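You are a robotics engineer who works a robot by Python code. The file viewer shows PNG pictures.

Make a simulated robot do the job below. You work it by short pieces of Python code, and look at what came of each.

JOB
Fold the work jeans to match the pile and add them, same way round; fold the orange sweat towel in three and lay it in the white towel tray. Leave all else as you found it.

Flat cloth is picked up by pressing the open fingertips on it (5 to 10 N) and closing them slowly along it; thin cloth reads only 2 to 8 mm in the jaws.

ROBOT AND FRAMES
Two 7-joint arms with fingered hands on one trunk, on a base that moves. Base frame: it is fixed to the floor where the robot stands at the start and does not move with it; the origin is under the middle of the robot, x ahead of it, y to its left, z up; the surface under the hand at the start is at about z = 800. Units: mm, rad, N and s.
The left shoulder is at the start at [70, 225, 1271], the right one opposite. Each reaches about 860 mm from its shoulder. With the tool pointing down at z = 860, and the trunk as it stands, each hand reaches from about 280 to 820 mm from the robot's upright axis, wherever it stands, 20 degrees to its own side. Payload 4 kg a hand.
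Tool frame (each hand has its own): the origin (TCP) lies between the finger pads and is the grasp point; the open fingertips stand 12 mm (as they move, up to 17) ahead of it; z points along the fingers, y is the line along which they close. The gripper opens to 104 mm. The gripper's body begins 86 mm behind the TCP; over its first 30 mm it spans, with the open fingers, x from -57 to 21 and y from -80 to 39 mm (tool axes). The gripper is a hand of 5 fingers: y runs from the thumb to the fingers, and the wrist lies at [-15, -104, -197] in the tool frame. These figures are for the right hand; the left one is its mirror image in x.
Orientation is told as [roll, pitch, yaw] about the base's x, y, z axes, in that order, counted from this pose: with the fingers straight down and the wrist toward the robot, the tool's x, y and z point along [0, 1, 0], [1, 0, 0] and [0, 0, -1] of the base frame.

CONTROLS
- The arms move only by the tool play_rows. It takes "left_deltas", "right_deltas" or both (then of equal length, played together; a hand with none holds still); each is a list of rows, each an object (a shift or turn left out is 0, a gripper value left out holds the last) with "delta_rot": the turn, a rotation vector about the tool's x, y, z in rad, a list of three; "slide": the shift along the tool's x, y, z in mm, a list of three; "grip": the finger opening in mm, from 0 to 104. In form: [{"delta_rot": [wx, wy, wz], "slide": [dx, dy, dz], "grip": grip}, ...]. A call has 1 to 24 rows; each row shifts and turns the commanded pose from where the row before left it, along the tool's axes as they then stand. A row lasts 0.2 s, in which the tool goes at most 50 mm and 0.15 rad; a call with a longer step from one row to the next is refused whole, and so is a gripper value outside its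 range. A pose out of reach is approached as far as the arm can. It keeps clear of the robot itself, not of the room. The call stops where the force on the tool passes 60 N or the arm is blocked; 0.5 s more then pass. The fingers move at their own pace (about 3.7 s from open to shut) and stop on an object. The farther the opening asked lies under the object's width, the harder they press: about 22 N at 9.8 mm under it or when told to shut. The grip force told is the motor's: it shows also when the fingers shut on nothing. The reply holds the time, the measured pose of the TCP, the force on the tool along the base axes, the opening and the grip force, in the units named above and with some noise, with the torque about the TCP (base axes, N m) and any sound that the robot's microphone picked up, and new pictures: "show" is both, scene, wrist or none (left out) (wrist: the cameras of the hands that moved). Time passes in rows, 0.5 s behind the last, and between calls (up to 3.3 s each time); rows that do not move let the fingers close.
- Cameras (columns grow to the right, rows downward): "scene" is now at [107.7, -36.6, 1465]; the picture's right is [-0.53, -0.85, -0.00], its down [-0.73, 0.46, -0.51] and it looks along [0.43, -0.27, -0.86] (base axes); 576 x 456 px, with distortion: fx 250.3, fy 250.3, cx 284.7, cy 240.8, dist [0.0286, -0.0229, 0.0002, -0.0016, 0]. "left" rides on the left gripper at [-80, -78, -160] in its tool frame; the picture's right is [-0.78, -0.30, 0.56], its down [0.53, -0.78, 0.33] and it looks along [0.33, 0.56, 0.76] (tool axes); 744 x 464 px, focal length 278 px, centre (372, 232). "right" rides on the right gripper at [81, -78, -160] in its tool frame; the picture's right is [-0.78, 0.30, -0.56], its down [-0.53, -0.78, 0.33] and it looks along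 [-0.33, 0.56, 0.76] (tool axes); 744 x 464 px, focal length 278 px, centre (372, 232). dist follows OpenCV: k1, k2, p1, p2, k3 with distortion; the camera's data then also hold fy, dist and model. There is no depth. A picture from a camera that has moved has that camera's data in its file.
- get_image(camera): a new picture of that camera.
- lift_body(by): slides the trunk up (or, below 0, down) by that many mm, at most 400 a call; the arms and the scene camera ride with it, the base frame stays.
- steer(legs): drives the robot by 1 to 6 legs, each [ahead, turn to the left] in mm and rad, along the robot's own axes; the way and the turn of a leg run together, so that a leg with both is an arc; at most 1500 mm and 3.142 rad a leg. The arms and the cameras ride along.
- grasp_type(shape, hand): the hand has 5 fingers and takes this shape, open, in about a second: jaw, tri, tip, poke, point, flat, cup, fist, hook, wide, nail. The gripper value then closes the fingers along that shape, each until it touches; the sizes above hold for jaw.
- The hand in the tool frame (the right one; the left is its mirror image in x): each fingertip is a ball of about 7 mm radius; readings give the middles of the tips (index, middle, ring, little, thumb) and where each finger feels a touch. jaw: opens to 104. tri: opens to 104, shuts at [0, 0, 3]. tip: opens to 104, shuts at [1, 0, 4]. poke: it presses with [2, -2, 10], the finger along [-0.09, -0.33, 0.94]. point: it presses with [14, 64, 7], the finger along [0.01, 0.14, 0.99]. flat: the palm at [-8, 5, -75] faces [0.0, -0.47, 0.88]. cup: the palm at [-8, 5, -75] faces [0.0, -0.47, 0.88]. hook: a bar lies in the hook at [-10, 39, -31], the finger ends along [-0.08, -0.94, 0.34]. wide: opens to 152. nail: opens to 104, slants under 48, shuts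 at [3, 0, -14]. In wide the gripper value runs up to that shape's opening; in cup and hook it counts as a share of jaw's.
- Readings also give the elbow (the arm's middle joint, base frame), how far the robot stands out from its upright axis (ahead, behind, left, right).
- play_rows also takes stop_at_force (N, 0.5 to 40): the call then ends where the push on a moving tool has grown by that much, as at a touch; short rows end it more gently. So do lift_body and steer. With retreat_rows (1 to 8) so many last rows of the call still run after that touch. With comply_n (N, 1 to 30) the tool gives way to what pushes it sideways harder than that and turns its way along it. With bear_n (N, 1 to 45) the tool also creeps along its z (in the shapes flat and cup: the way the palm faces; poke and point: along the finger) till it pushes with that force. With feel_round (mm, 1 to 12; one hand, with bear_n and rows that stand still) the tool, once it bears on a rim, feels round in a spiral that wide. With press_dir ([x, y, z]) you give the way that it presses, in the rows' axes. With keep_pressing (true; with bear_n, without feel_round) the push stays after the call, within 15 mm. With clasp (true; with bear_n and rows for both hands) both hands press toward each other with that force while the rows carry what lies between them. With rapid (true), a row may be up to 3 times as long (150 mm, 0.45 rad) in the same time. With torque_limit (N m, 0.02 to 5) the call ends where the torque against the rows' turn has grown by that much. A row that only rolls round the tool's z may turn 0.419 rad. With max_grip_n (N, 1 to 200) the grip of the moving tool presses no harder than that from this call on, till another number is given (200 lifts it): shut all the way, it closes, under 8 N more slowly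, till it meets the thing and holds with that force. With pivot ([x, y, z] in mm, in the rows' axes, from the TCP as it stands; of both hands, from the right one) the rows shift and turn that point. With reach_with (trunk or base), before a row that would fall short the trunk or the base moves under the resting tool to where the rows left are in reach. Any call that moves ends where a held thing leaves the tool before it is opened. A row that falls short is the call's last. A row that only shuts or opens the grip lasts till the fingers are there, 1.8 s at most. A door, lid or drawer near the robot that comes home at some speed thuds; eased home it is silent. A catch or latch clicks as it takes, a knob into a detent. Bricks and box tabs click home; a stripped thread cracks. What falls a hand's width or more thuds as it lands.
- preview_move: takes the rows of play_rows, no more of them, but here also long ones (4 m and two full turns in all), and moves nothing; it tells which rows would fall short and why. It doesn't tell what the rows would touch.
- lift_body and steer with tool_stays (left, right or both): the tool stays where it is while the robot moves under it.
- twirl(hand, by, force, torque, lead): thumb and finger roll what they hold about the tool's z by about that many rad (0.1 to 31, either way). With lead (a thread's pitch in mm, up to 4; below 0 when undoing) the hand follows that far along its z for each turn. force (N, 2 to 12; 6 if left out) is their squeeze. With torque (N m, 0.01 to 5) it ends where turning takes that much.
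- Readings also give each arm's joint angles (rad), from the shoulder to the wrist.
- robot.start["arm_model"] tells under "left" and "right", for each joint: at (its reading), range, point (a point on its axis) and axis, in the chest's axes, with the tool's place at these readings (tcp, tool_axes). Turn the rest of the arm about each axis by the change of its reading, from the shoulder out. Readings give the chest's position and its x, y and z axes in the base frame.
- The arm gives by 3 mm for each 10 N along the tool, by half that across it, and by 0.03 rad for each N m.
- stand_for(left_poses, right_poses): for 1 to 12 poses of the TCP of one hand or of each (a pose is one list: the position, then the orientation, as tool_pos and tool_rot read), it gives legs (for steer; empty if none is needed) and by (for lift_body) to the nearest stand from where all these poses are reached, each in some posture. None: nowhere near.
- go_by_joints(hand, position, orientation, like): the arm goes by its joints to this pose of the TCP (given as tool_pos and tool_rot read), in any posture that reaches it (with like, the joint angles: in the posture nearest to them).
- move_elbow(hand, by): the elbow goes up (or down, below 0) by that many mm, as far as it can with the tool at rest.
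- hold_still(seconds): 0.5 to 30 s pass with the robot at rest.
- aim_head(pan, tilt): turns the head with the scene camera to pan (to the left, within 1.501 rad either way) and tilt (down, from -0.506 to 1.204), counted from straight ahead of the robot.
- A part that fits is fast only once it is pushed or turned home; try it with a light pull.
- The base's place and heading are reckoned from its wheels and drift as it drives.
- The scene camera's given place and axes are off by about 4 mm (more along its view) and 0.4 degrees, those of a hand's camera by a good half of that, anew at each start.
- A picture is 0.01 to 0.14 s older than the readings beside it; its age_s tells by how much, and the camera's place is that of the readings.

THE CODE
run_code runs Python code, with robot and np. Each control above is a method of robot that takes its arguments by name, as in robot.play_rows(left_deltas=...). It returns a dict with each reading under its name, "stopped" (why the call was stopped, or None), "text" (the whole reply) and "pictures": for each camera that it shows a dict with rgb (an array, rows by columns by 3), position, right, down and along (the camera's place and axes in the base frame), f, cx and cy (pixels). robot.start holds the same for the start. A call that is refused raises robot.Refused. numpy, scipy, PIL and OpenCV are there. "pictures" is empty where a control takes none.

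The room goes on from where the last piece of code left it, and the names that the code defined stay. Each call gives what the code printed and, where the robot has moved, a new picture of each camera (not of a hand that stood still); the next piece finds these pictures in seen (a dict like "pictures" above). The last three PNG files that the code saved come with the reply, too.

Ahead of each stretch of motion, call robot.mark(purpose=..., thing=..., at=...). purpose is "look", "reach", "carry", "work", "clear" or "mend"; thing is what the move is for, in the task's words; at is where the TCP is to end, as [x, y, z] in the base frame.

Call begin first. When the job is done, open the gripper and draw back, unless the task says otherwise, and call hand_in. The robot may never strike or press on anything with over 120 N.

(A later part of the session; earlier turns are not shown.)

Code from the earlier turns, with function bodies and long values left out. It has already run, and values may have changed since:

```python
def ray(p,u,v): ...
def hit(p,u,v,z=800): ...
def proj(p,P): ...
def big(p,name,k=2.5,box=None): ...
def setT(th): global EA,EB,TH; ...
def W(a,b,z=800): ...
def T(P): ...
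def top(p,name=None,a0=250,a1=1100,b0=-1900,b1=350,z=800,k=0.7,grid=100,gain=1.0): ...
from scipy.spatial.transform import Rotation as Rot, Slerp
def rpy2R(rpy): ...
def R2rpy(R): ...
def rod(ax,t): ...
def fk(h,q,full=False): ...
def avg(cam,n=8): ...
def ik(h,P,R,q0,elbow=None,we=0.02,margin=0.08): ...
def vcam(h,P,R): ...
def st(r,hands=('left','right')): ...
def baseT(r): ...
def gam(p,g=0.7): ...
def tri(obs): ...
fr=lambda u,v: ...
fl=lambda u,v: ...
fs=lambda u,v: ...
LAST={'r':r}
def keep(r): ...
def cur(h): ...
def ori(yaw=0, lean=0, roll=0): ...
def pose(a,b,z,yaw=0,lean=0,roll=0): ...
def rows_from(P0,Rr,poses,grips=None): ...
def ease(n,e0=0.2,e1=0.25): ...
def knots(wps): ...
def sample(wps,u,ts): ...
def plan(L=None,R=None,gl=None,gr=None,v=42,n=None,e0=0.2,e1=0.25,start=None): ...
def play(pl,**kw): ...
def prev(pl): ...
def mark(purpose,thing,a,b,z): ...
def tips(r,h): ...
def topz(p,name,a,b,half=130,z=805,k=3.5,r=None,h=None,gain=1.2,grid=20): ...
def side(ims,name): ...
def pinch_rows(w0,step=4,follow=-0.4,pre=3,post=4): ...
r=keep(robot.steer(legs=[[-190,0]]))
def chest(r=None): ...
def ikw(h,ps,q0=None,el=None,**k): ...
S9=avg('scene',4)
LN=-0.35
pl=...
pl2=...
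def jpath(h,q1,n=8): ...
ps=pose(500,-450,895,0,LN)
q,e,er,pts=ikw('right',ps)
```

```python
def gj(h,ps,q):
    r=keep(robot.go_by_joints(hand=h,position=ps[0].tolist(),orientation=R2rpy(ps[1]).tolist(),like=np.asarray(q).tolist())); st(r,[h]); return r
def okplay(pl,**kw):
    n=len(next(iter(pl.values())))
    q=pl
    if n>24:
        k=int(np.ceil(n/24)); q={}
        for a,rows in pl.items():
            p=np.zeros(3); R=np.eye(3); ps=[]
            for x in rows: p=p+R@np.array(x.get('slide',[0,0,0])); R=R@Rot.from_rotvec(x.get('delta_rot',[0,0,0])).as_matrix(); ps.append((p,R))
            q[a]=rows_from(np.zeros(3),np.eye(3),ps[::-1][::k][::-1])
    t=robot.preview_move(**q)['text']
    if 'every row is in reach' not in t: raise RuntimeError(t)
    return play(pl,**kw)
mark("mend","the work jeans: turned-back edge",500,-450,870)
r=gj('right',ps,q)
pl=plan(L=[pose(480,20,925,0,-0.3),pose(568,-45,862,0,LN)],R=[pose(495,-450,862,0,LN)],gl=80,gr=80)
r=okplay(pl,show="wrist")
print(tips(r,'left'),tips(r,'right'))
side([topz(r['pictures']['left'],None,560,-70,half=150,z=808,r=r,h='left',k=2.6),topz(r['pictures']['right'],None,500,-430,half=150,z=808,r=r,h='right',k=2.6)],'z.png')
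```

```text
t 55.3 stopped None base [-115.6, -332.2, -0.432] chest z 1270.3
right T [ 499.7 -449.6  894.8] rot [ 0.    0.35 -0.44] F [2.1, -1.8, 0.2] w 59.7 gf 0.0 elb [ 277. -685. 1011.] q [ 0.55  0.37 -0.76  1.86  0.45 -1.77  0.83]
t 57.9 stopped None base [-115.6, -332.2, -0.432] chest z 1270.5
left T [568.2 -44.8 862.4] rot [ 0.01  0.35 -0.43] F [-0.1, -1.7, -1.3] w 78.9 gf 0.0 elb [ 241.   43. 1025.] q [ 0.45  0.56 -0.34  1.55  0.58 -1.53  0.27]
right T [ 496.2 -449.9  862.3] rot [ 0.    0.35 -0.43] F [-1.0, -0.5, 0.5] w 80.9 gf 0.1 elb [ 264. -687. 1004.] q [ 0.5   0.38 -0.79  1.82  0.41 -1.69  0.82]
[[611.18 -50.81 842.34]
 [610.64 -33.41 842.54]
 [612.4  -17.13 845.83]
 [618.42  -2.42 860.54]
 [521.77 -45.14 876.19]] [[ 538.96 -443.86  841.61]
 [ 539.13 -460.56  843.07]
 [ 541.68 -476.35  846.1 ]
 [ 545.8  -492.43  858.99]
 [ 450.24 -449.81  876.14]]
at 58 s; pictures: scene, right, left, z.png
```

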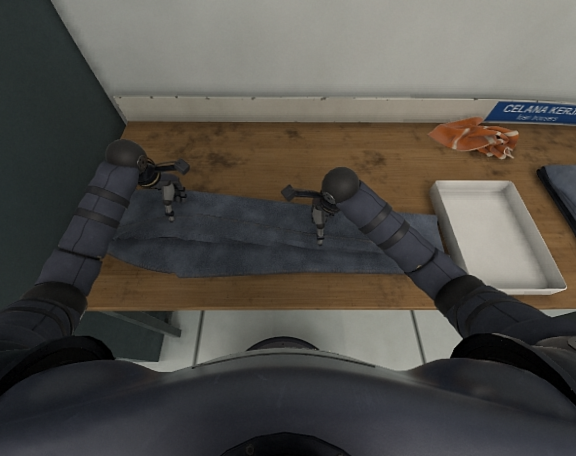

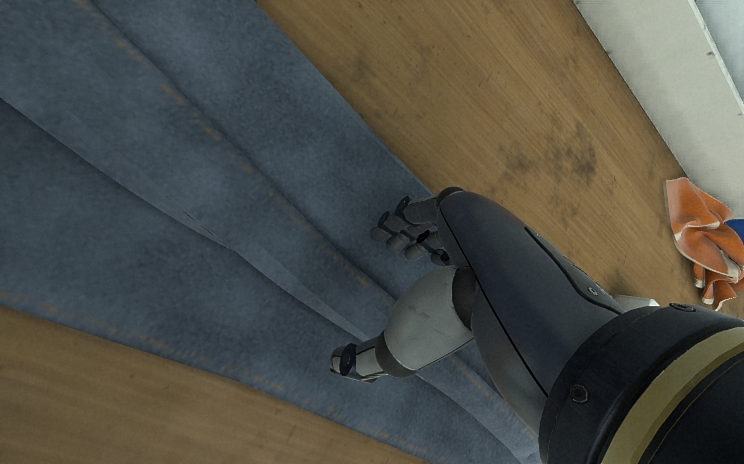

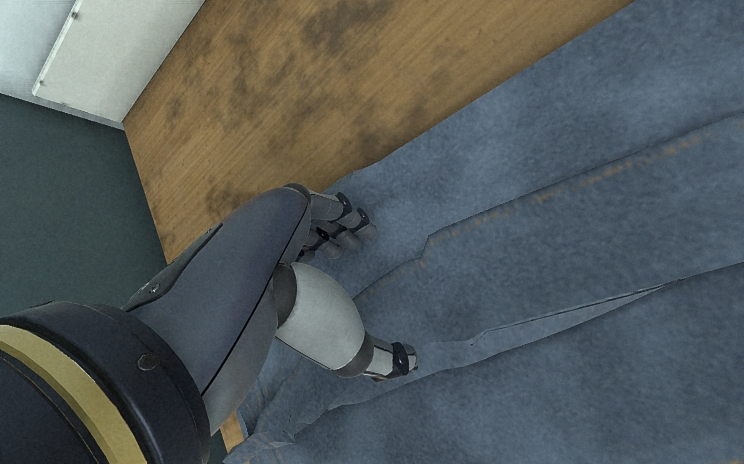

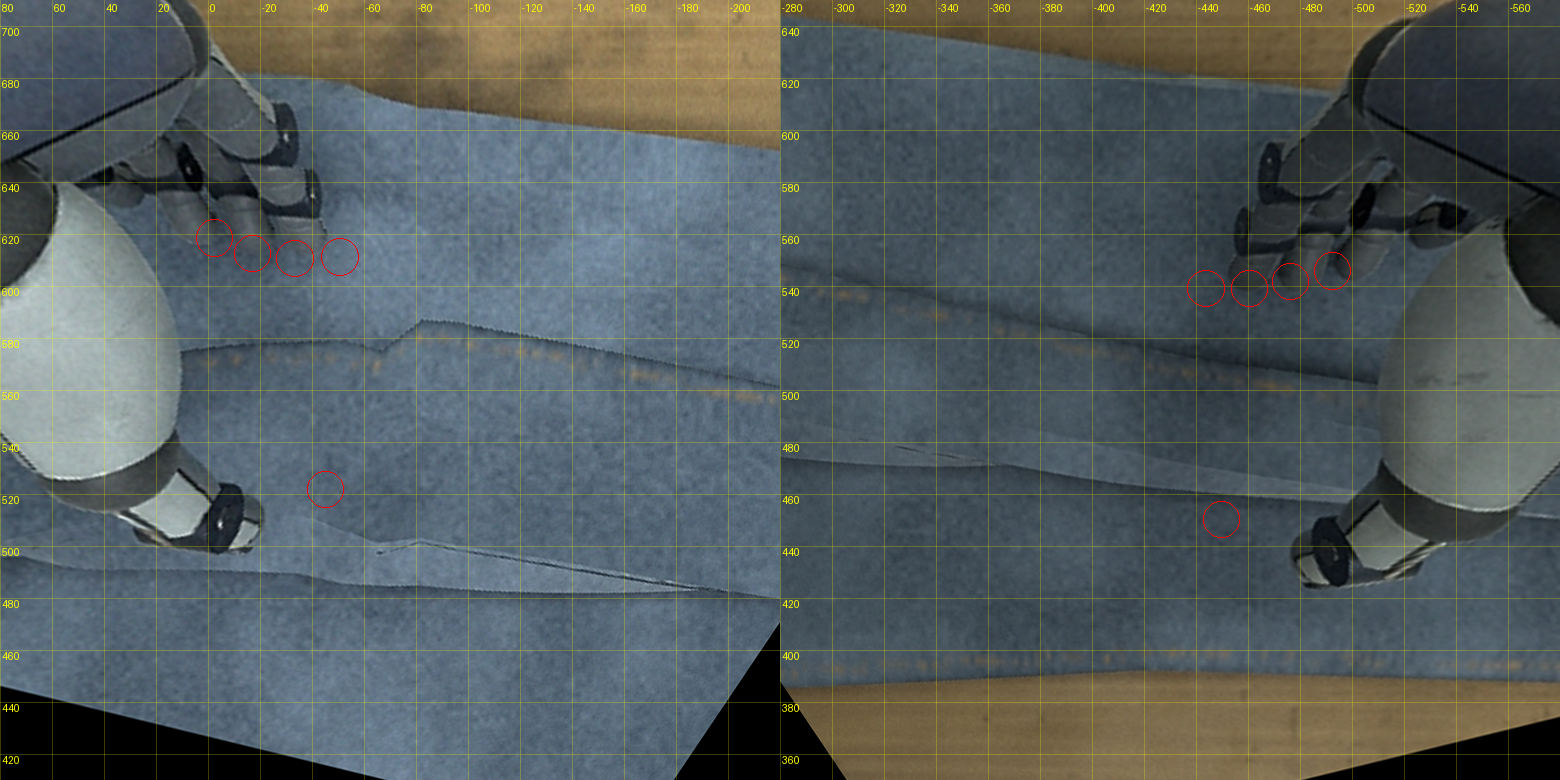

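```python
mark("mend","the work jeans: stroke the turned-back edge flat",330,-450,834)
pl=plan(L=[pose(560,-47,840,0,LN),pose(550,-48,833.5,0,LN),pose(440,-48,833.5,0,LN)],R=[pose(492,-450,840,0,LN),pose(484,-450,833.8,0,LN),pose(405,-450,833.8,0,LN)],v=14)
r=okplay(pl,show="both")
S9=avg('scene',3); top(gam(S9),'t5.png',z=808,b0=-900,b1=300,a0=280,a1=800,k=1.25,grid=50)
```

```text
t 61.1 stopped None base [-115.6, -332.2, -0.432] chest z 1270.1
left T [439.9 -48.7 833.7] rot [-0.01  0.35 -0.43] F [2.8, -0.6, 0.7] w 78.9 gf 0.1 elb [ 122.   82. 1015.] q [ 0.01  0.7  -0.22  1.97  0.58 -1.47  0.42]
right T [ 404.5 -450.   834.5] rot [ 0.    0.35 -0.43] F [0.5, -1.9, -0.1] w 80.9 gf 0.1 elb [ 201. -714.  986.] q [ 0.29  0.47 -0.85  2.06  0.3  -1.68  0.95]
at 61 s; pictures: scene, right, left, t5.png
```

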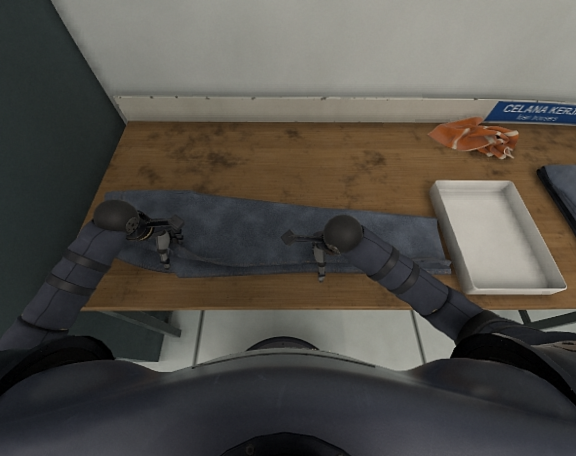

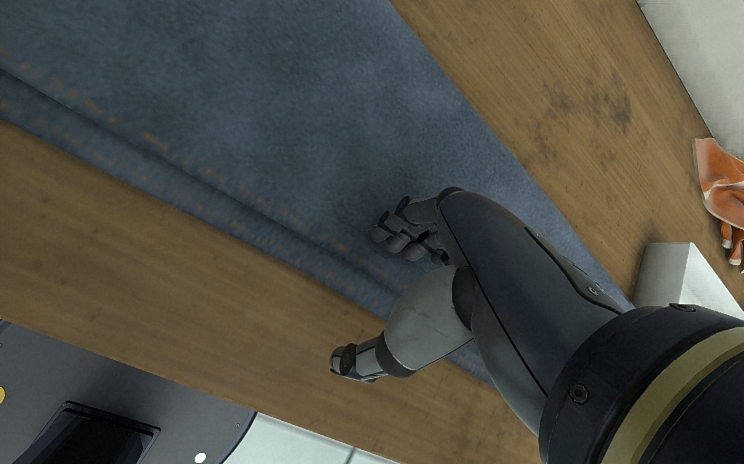

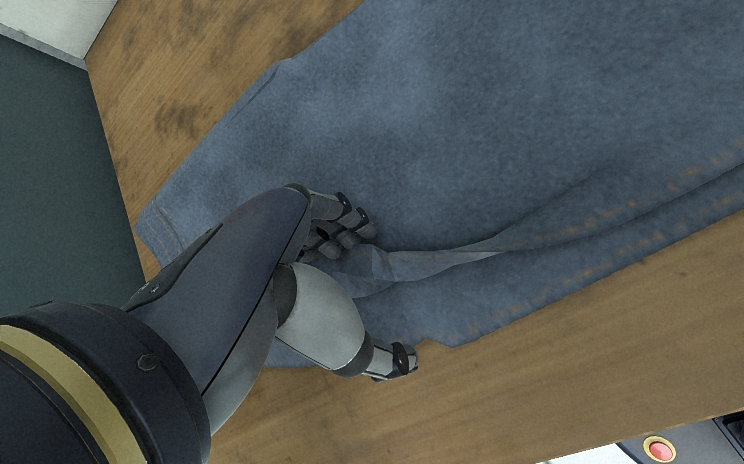

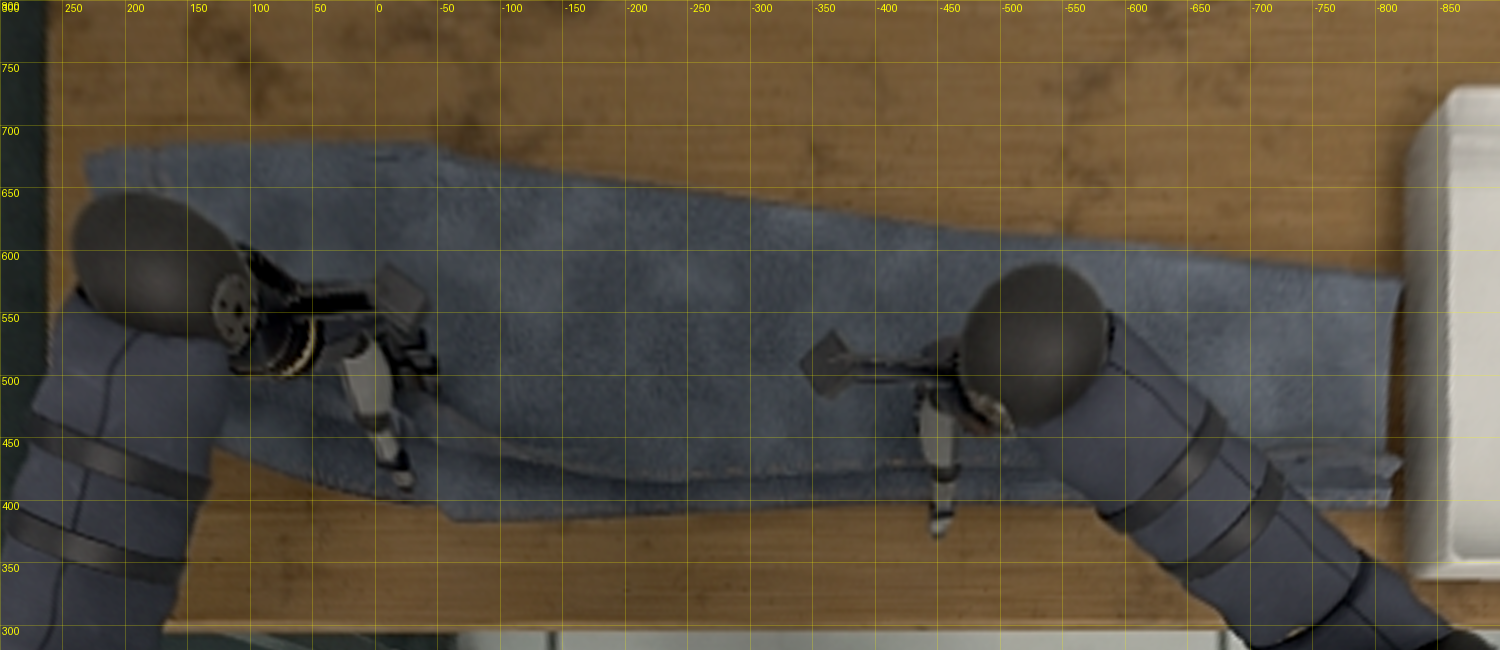

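```python
pl=plan(L=[pose(410,-40,833.5,0,LN),pose(372,-15,833.5,0,LN),pose(345,15,834,0,LN)],R=[pose(403,-450,831.5,0,LN),pose(395,-450,831.2,0,LN),pose(386,-450,831.2,0,LN)],v=14)
r=okplay(pl,show="both")
S9=avg('scene',3); top(gam(S9),'t5.png',z=808,b0=-900,b1=300,a0=280,a1=800,k=1.25,grid=50)
```

```text
t 63.7 stopped None base [-115.6, -332.2, -0.432] chest z 1270.1
left T [344.8  15.2 833.4] rot [ 0.    0.35 -0.44] F [0.3, -0.5, -0.2] w 78.5 gf 0.2 elb [  19.  125. 1074.] q [-0.48  0.87  0.11  2.14  0.7  -1.28  0.37]
right T [ 387.8 -449.5  832.3] rot [ 0.    0.35 -0.44] F [3.0, -0.3, 1.5] w 80.5 gf 0.0 elb [ 188. -717.  983.] q [ 0.25  0.48 -0.87  2.1   0.27 -1.69  0.97]
at 64 s; pictures: scene, right, left, t5.png
```

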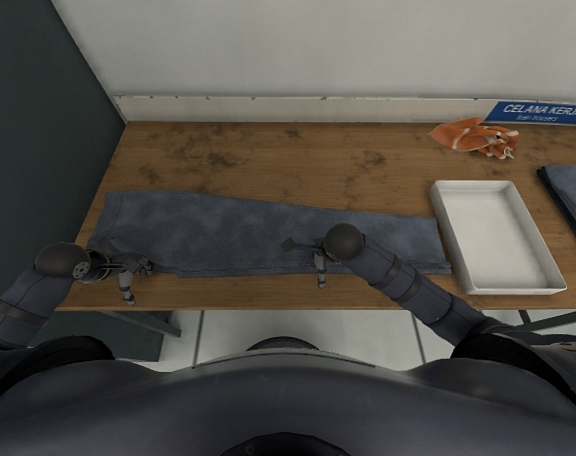

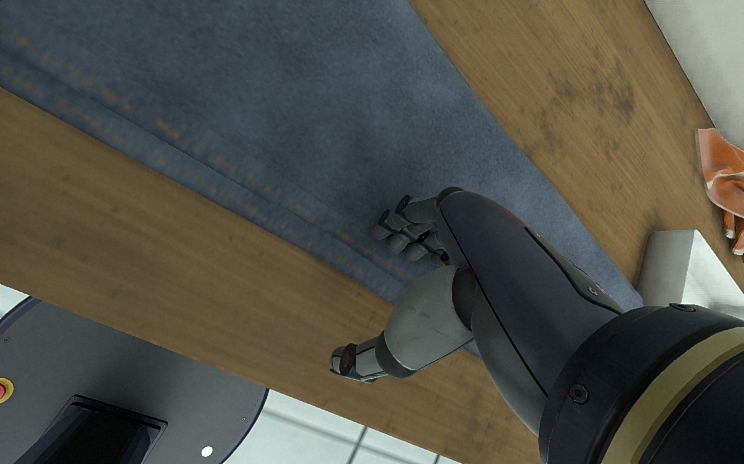

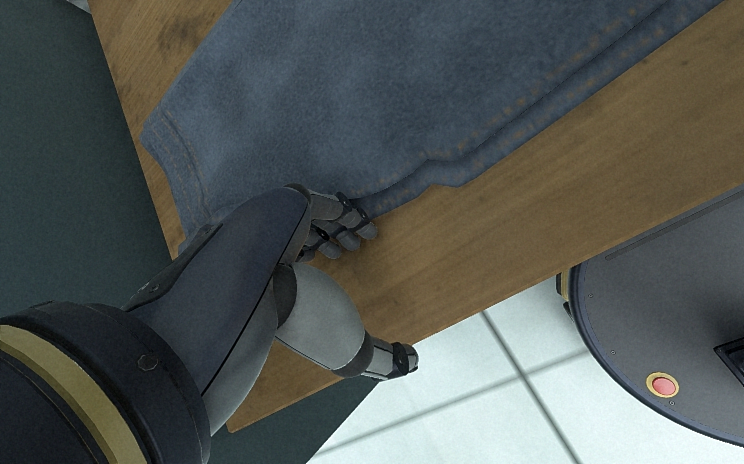

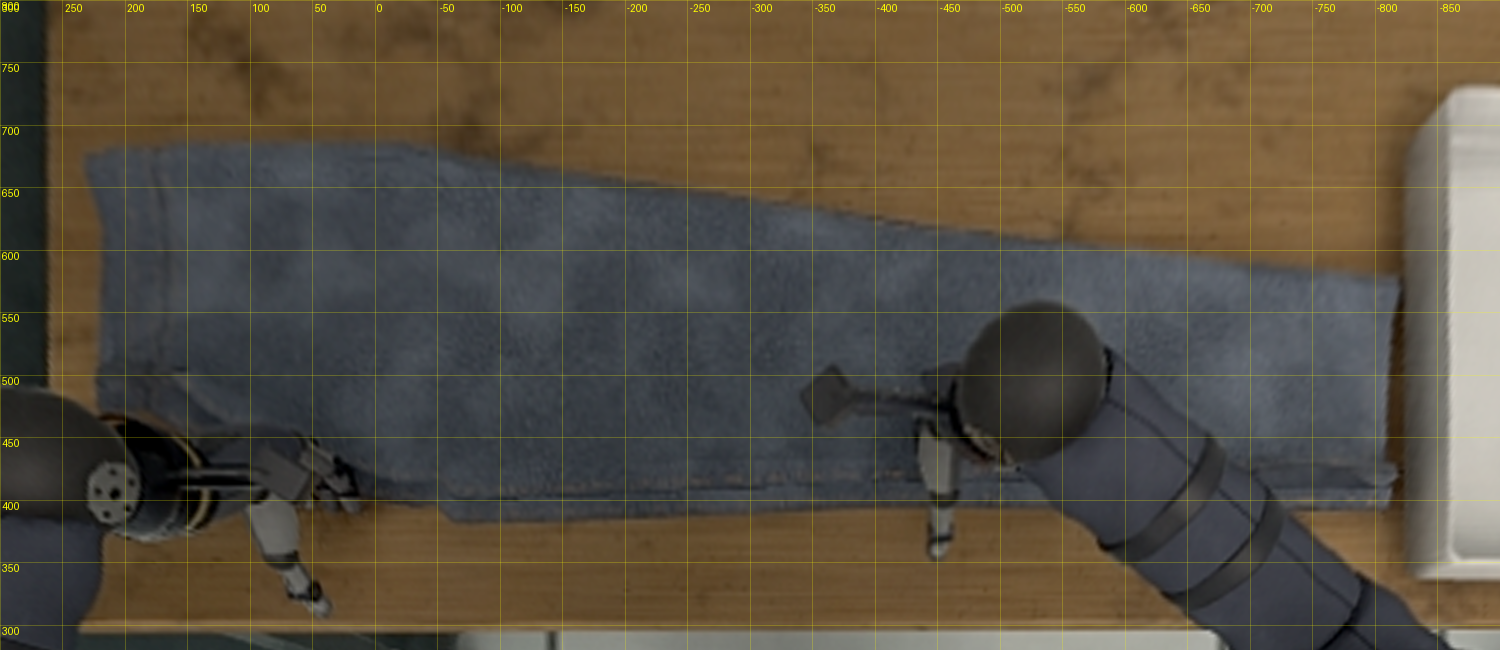

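```python
mark("reach","the work jeans: hems",484,-763,816)
pl=plan(L=[pose(352,20,870,0,LN),pose(420,80,895,0.1,LN),pose(490,135,875,0.2,LN)],R=[pose(392,-455,870,0.1,-0.3),pose(450,-620,915,0.9,-0.1),pose(484,-755,868,np.pi/2,0)],gl=80,gr=60)
r=okplay(pl,show="both")
side([topz(r['pictures']['left'],None,520,120,half=150,z=806,r=r,h='left',k=2.6),topz(r['pictures']['right'],None,480,-740,half=150,z=805,r=r,h='right',k=2.6)],'z.png')
```

```text
t 67.0 stopped None base [-115.6, -332.2, -0.432] chest z 1270.4
left T [490.7 134.7 875. ] rot [-0.01  0.35 -0.24] F [-0.6, -2.7, -0.2] w 78.5 gf 0.1 elb [ 147.  139. 1081.] q [ 0.14  0.94 -0.06  1.57  0.89 -1.37  0.23]
right T [ 482.8 -755.8  866.1] rot [0.01 0.   1.14] F [0.1, 1.1, 0.8] w 60.4 gf 0.1 elb [ 194. -858. 1120.] q [ 0.46  1.04 -0.57  1.32  1.78 -1.42 -1.62]
at 67 s; pictures: scene, right, left, z.png
```

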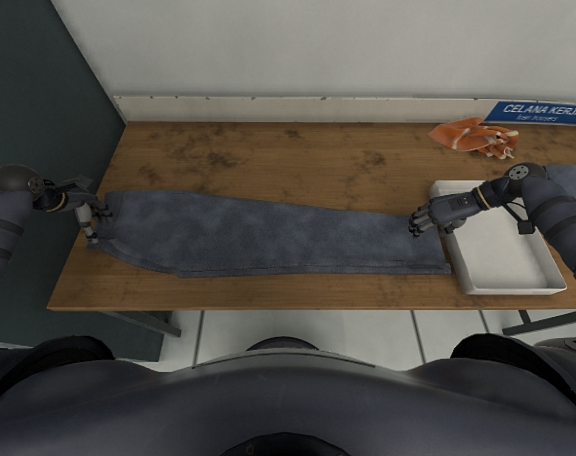

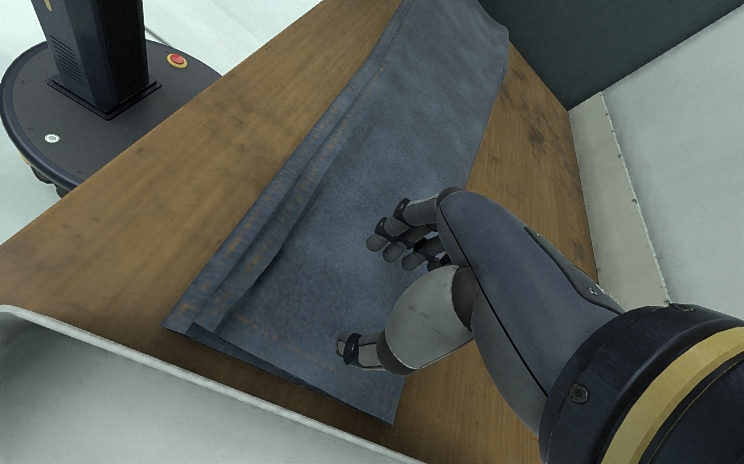

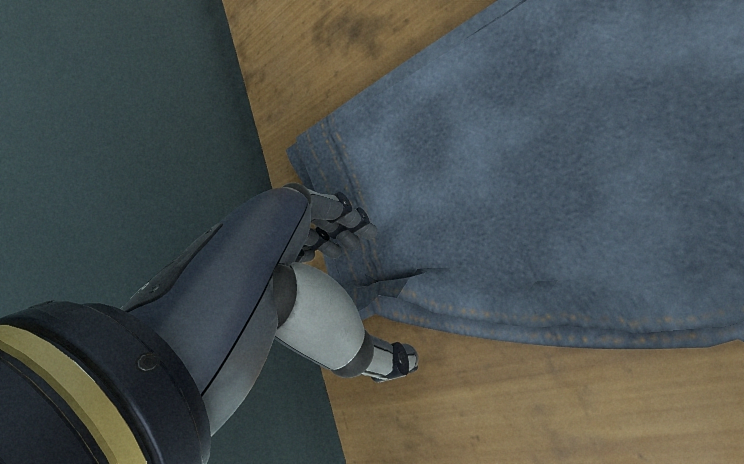

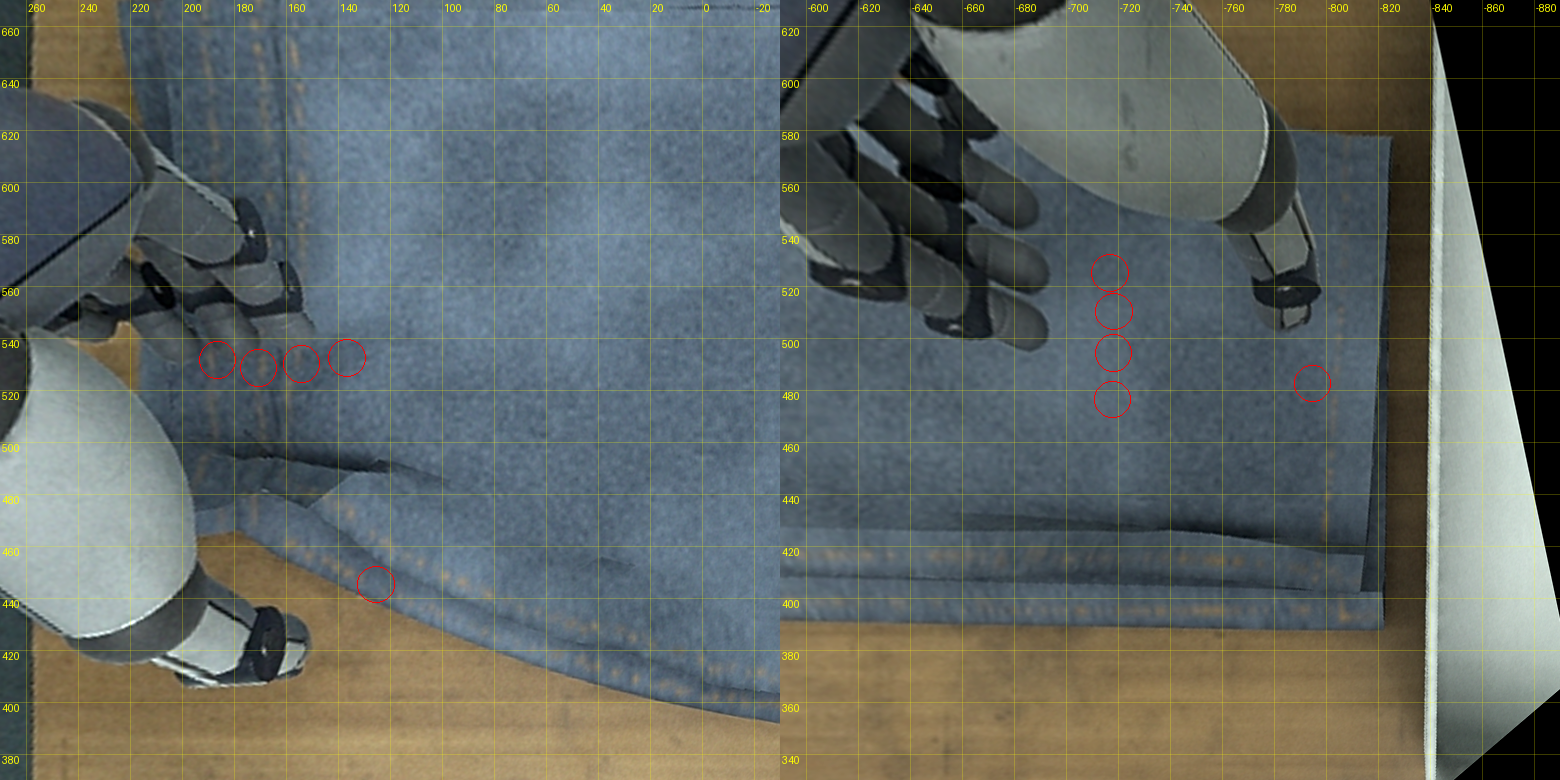

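```python
mark("reach","the work jeans: hems, and the waist corner's kink",481,-762,816)
pl=plan(L=[pose(486,145,842,0.2,LN),pose(474,143,833,0.2,LN),pose(412,140,833,0.2,LN),pose(400,130,860,0.2,LN)],R=[pose(482,-760,845,np.pi/2),pose(481,-762,833,np.pi/2),pose(481,-762,822,np.pi/2),pose(481,-762,820,np.pi/2)],v=16)
r=okplay(pl)
mark("work","the work jeans: pinch both hems",481,-737,815)
r=play({'right_deltas':pinch_rows(60,follow=0.5,pre=7,post=3)},bear_n=8,show="both")
big(gam(r['pictures']['right']),'r.png',3,(100,130,560,464))
```

```text
t 70.0 stopped None base [-115.6, -332.2, -0.432] chest z 1270.4
left T [399.2 130.  859.8] rot [ 0.01  0.35 -0.23] F [1.2, -1.0, -1.3] w 78.5 gf 0.0 elb [  57.  152. 1100.] q [-0.36  1.    0.23  1.84  0.92 -1.26  0.32]
right T [ 481.1 -762.1  819.9] rot [0.   0.   1.14] F [-0.4, -0.6, 1.9] w 60.4 gf 0.2 elb [ 198. -845. 1102.] q [ 0.43  0.98 -0.58  1.2   1.75 -1.38 -1.73]
t 75.1 stopped None base [-115.6, -332.2, -0.432] chest z 1270.4
right T [ 481.5 -736.3  815.7] rot [-0.    0.    1.14] F [-1.4, -1.9, 8.8] w 11.2 gf 21.9 elb [ 197. -842. 1095.] q [ 0.41  0.96 -0.59  1.26  1.72 -1.34 -1.67]
at 75 s; pictures: scene, right, left, r.png
```

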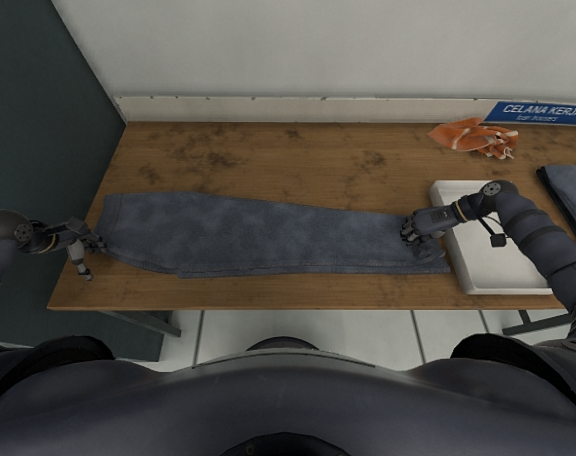

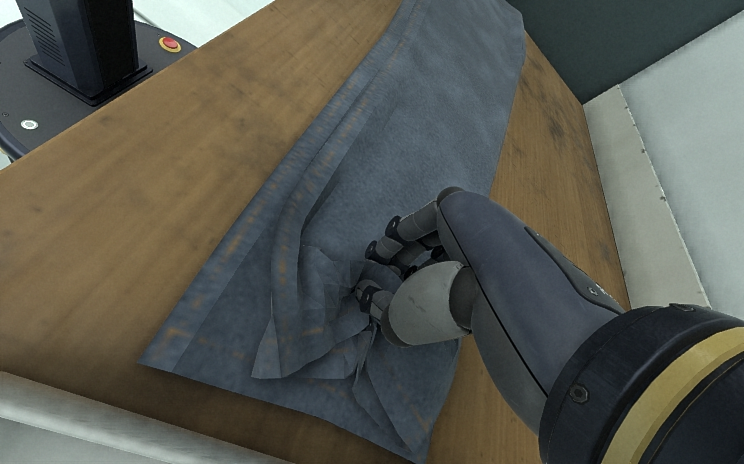

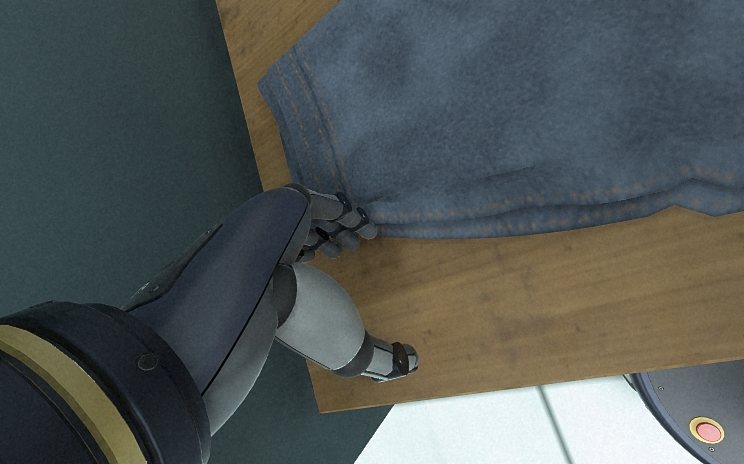

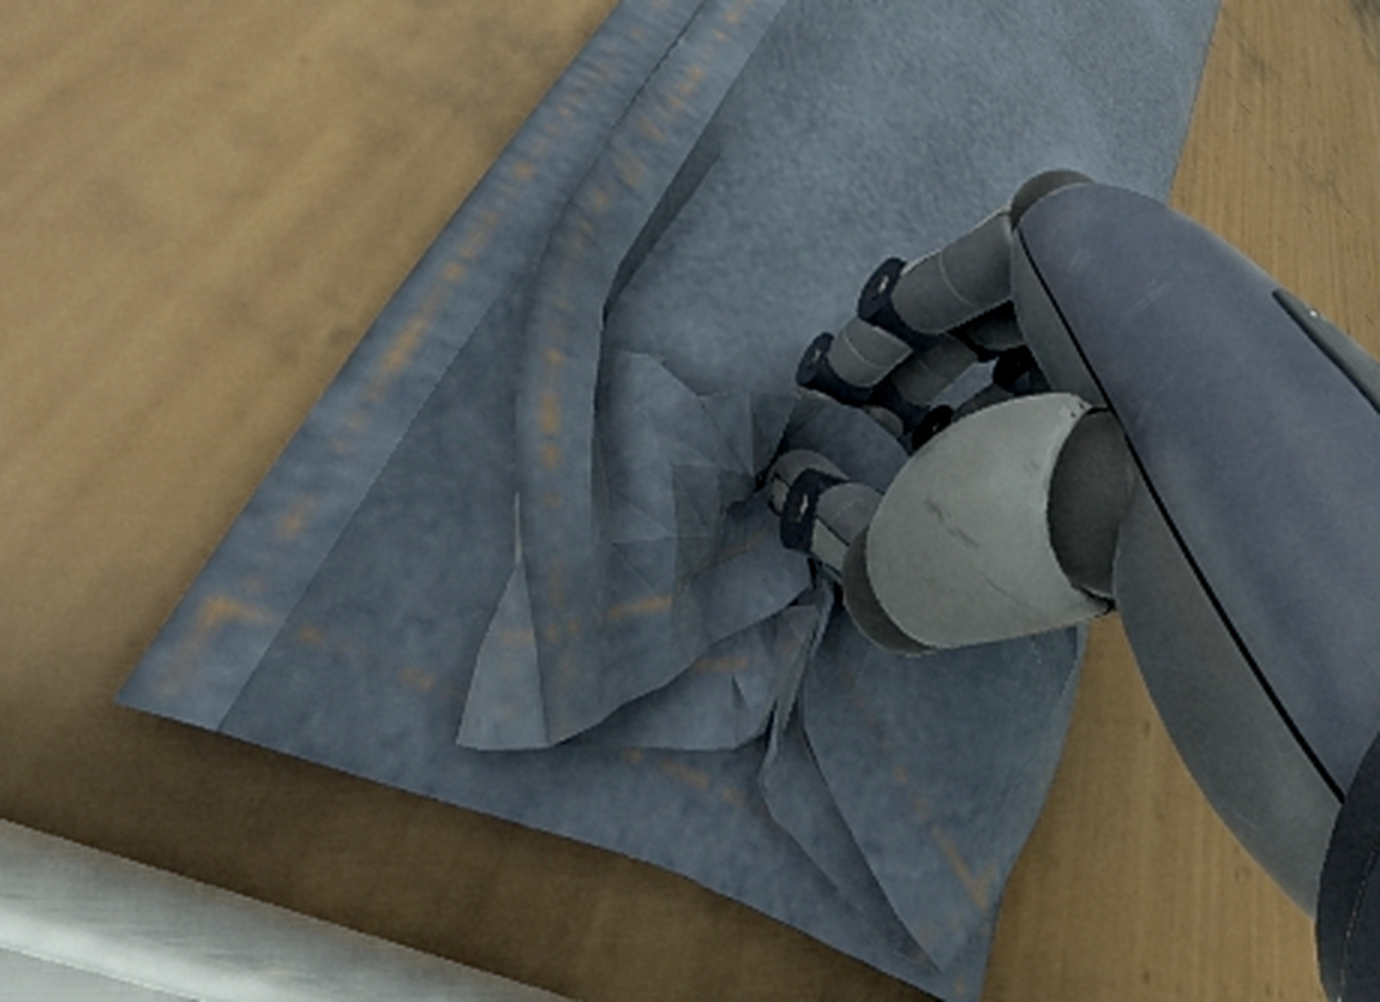

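```python
H=np.pi/2
mark("work","the work jeans: fold the top leg's hem third in",481,-288,825)
pl=plan(R=[pose(481,-705,885,H),pose(481,-620,955,H,-0.1),pose(481,-500,985,H,-0.25),pose(481,-385,950,H,-0.4),pose(481,-305,875,H,-0.5)],v=36)
r=okplay(pl,show="both")
S9=avg('scene',3); top(gam(S9),'t5.png',z=808,b0=-900,b1=300,a0=280,a1=800,k=1.25,grid=50)
```

```text
t 79.5 stopped None base [-115.6, -332.2, -0.432] chest z 1270.4
right T [ 481.4 -304.4  870.5] rot [0.   0.5  1.14] F [0.3, -2.6, 1.6] w 6.6 gf 21.7 elb [ 362. -581. 1068.] q [ 0.89  0.07 -1.22  1.41  0.9  -1.57 -0.4 ]
at 80 s; pictures: scene, right, t5.png
```

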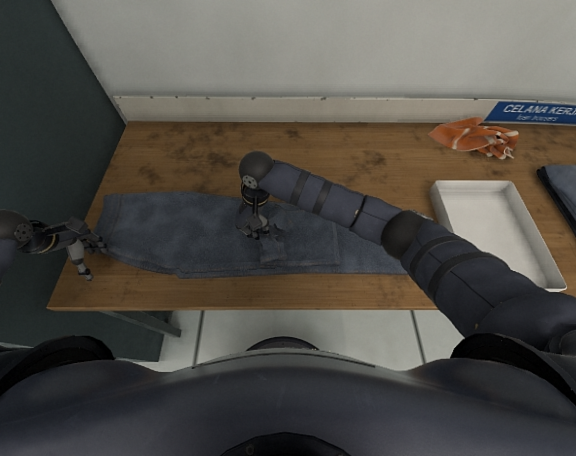

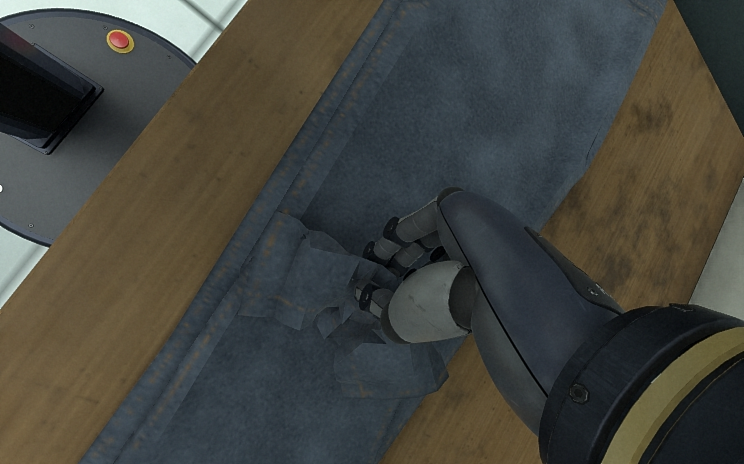

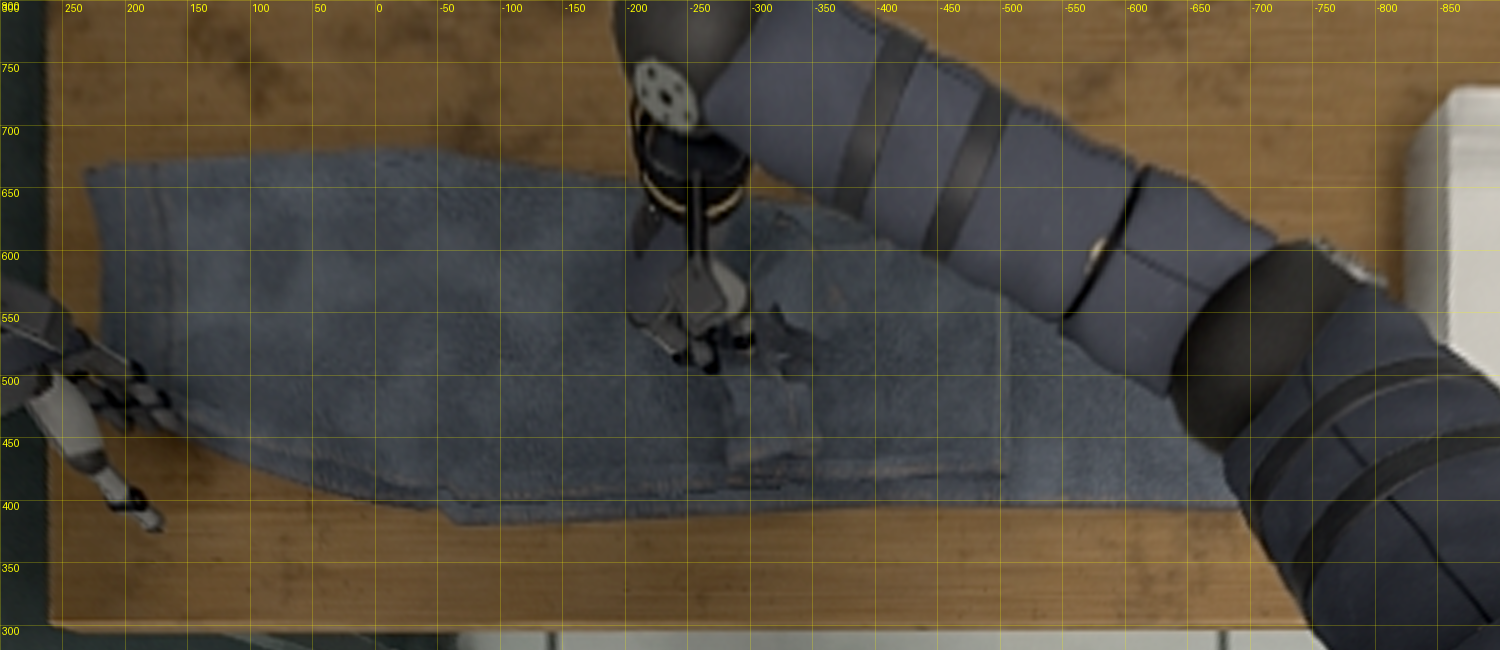

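```python
pl=plan(R=[pose(481,-285,842,H,-0.35),pose(481,-276,828,H,-0.2)],v=16)
r=okplay(pl)
r=play({'right_deltas':[{'grip':45.0}]})
pl=plan(R=[pose(483,-292,828,H,0.0),pose(485,-290,820,H,0.08),pose(488,-215,820,H,0.1)],v=14,gr=75)
r=okplay(pl,show="both")
```

```text
t 82.0 stopped None base [-115.6, -332.2, -0.432] chest z 1270.4
right T [ 481.  -276.2  828.5] rot [-0.    0.2   1.14] F [-1.3, -0.9, 0.9] w 5.0 gf 22.0 elb [ 332. -603. 1034.] q [ 0.74  0.13 -1.14  1.41  0.94 -1.26 -0.54]
t 83.2 stopped None base [-115.6, -332.2, -0.432] chest z 1270.4
right T [ 481.1 -276.2  828.6] rot [-0.    0.2   1.14] F [-0.9, -0.2, 0.6] w 44.9 gf 0.0 elb [ 331. -604. 1034.] q [ 0.74  0.13 -1.14  1.41  0.94 -1.26 -0.54]
t 87.1 stopped None base [-115.6, -332.2, -0.432] chest z 1270.4
right T [ 488.3 -217.3  822.1] rot [-0.   -0.09  1.13] F [-1.8, -5.9, 6.5] w 75.6 gf 0.1 elb [ 313. -585. 1017.] q [ 0.67  0.07 -1.06  1.29  1.07 -1.02 -0.74]
at 87 s; pictures: scene, right
```

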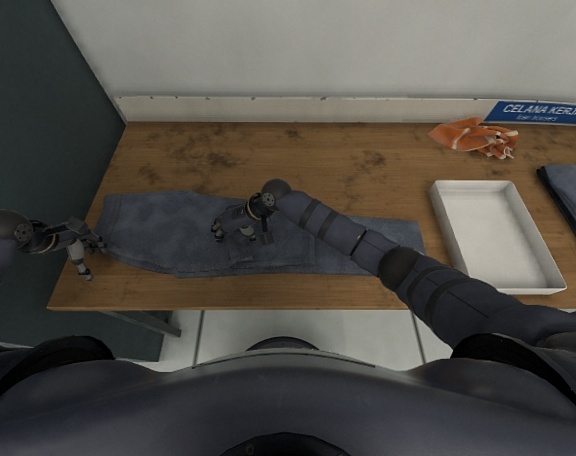

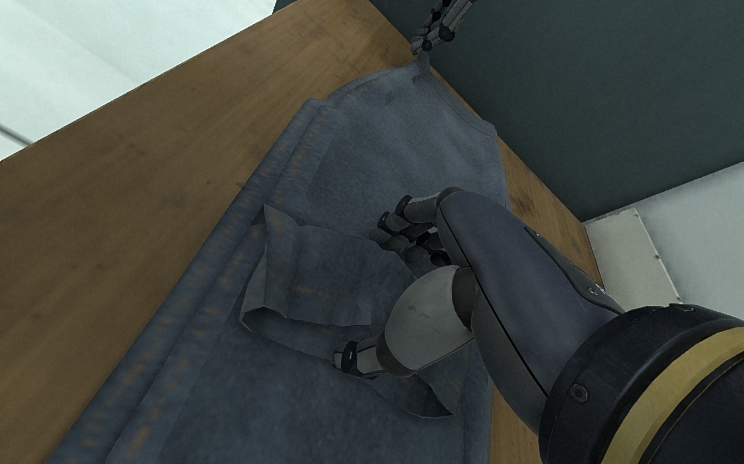

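```python
S9=avg('scene',4); top(gam(S9),'t5.png',z=808,b0=-900,b1=300,a0=280,a1=800,k=1.25,grid=50)
Rr=avg('right',3); Ll=avg('left',3)
big(gam(Rr),'r.png',3,(80,40,560,464)); big(gam(Ll),'l.png',2,(250,0,744,300))
print(tips(r,'right'))
```

```text
[[ 482.6  -172.99  821.23]
 [ 499.1  -173.11  821.96]
 [ 516.79 -172.29  826.69]
 [ 531.46 -173.29  839.89]
 [ 489.06 -261.85  815.5 ]]
at 87 s; pictures: t5.png, r.png, l.png
```

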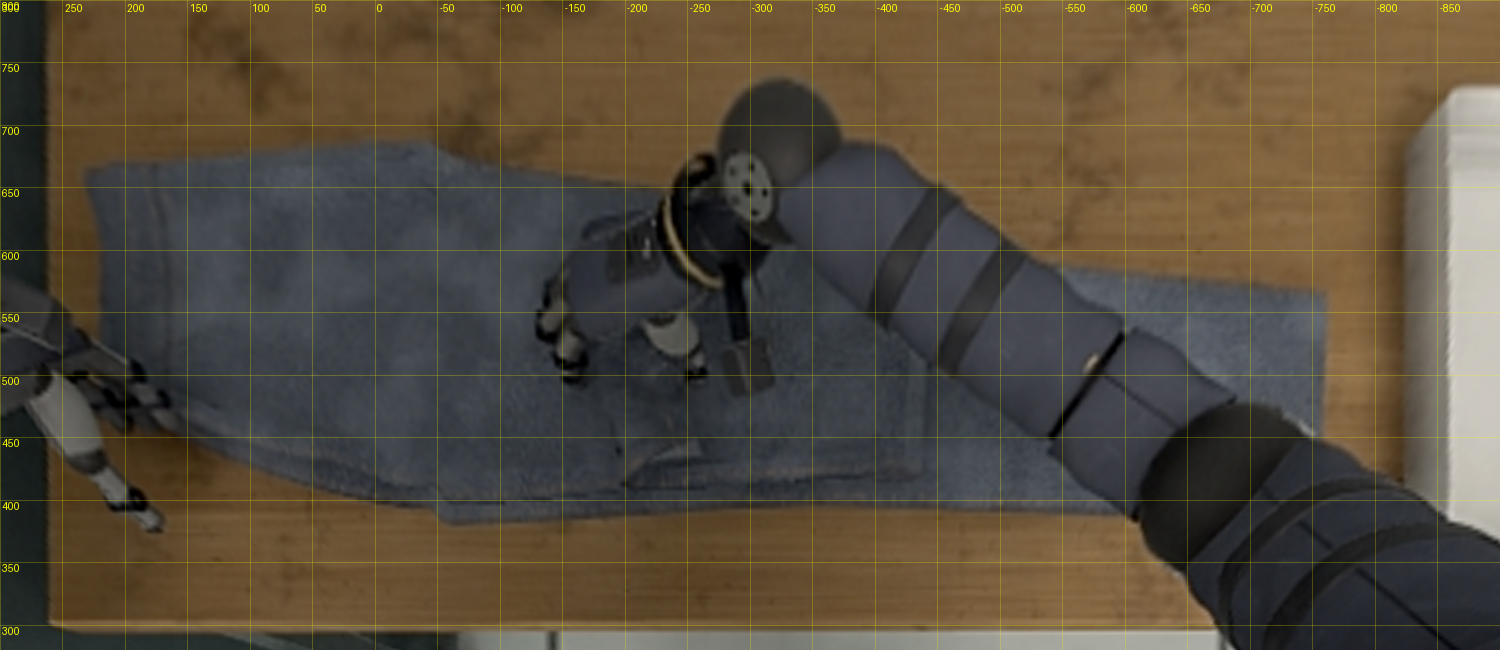

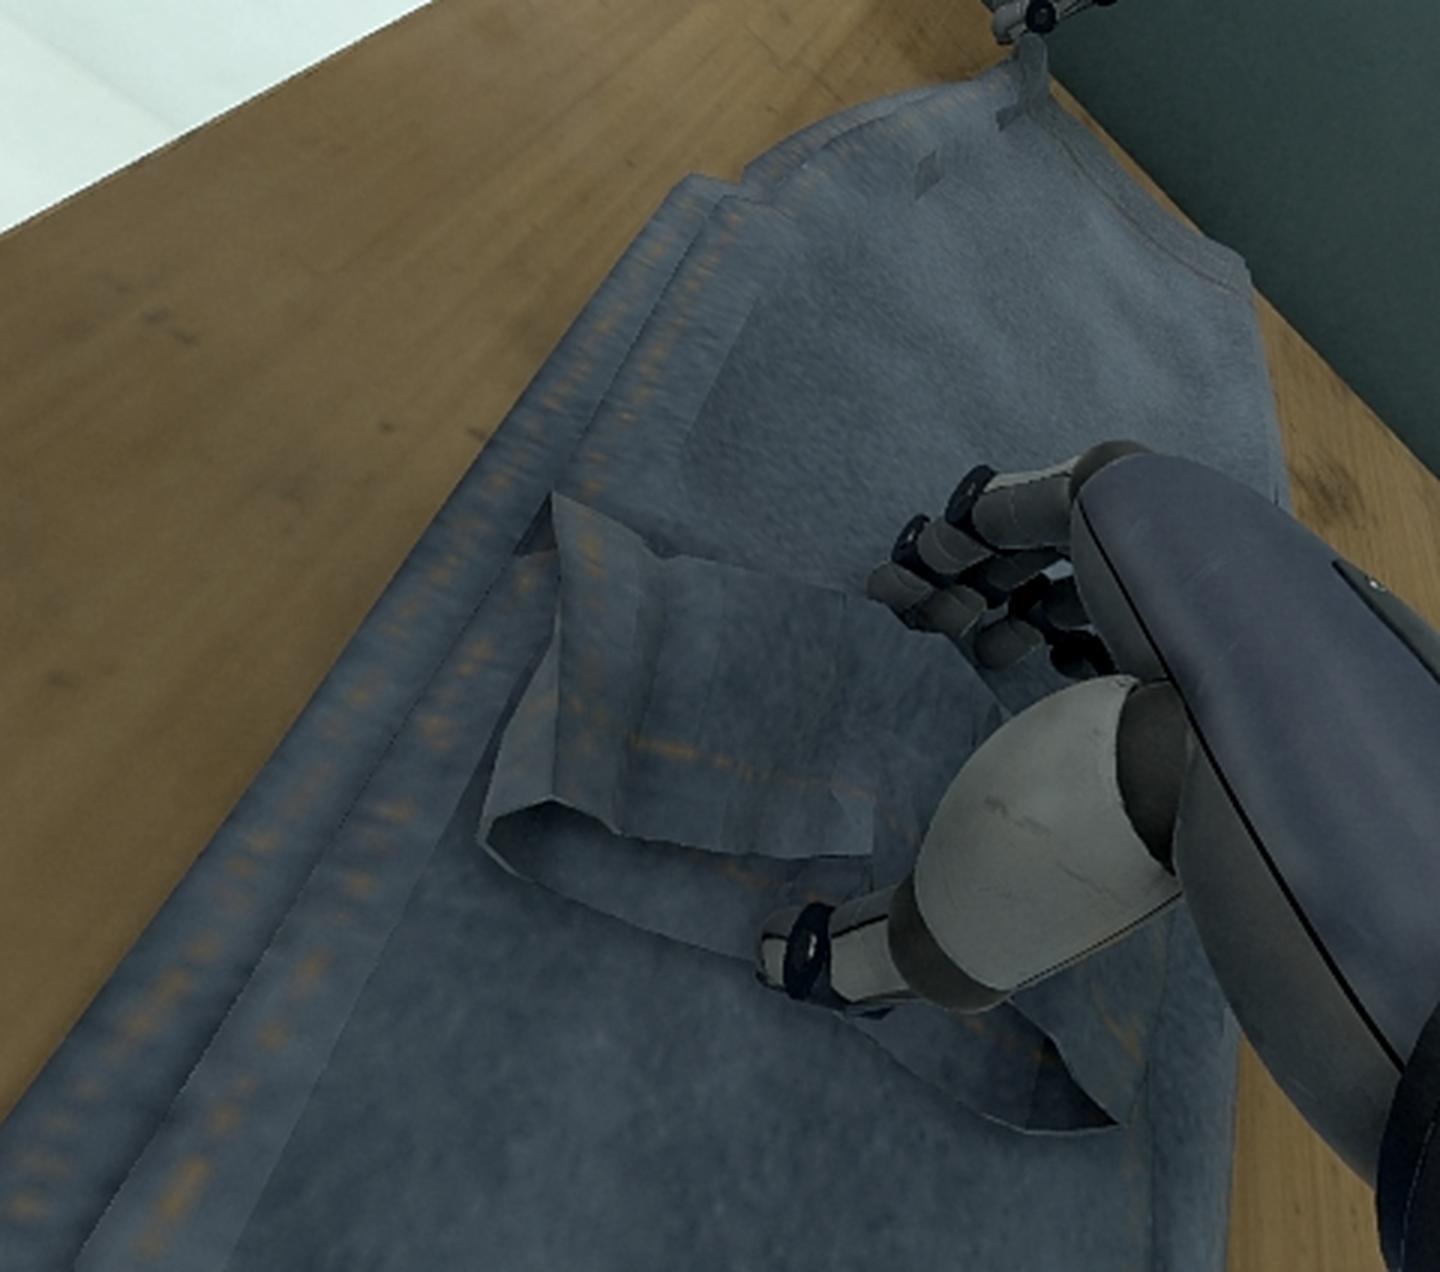

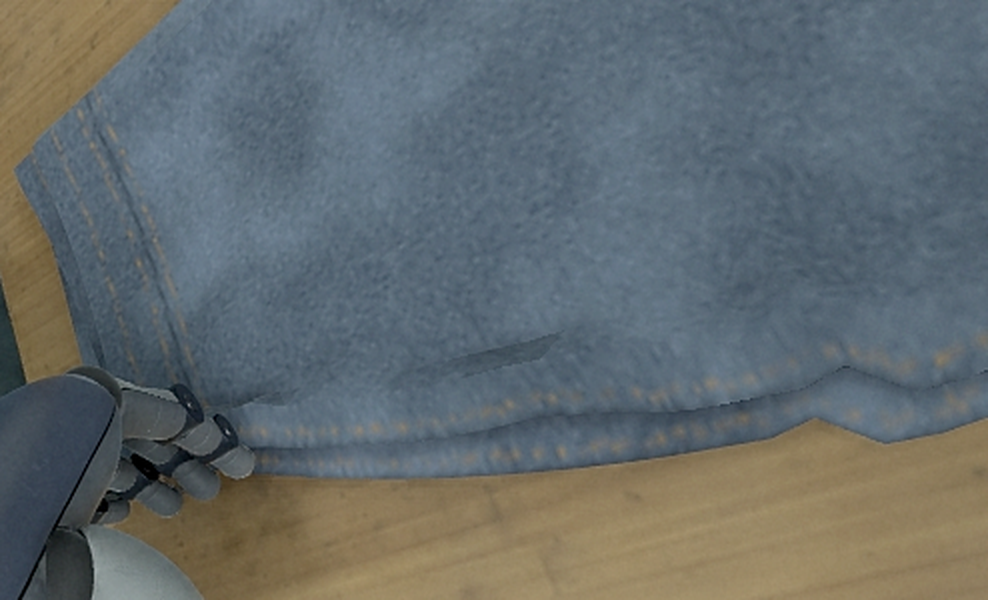

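```python
mark("mend","the work jeans: draw the pushed legs straight",487,-272,821)
r=play({'right_deltas':[{'slide':[0,-8*np.cos(0.1),8*np.sin(0.1)]}]*7},show="both")
S9=avg('scene',3); top(gam(S9),'t5.png',z=808,b0=-900,b1=300,a0=280,a1=800,k=1.25,grid=50)
```

```text
t 89.1 stopped None base [-115.6, -332.2, -0.432] chest z 1270.2
right T [ 488.1 -264.3  821.1] rot [-0.01 -0.09  1.13] F [2.5, 7.8, 21.5] w 77.2 gf 0.1 elb [ 306. -627. 1015.] q [ 0.65  0.2  -1.04  1.4   1.13 -1.02 -0.78]
at 89 s; pictures: scene, right, t5.png
```

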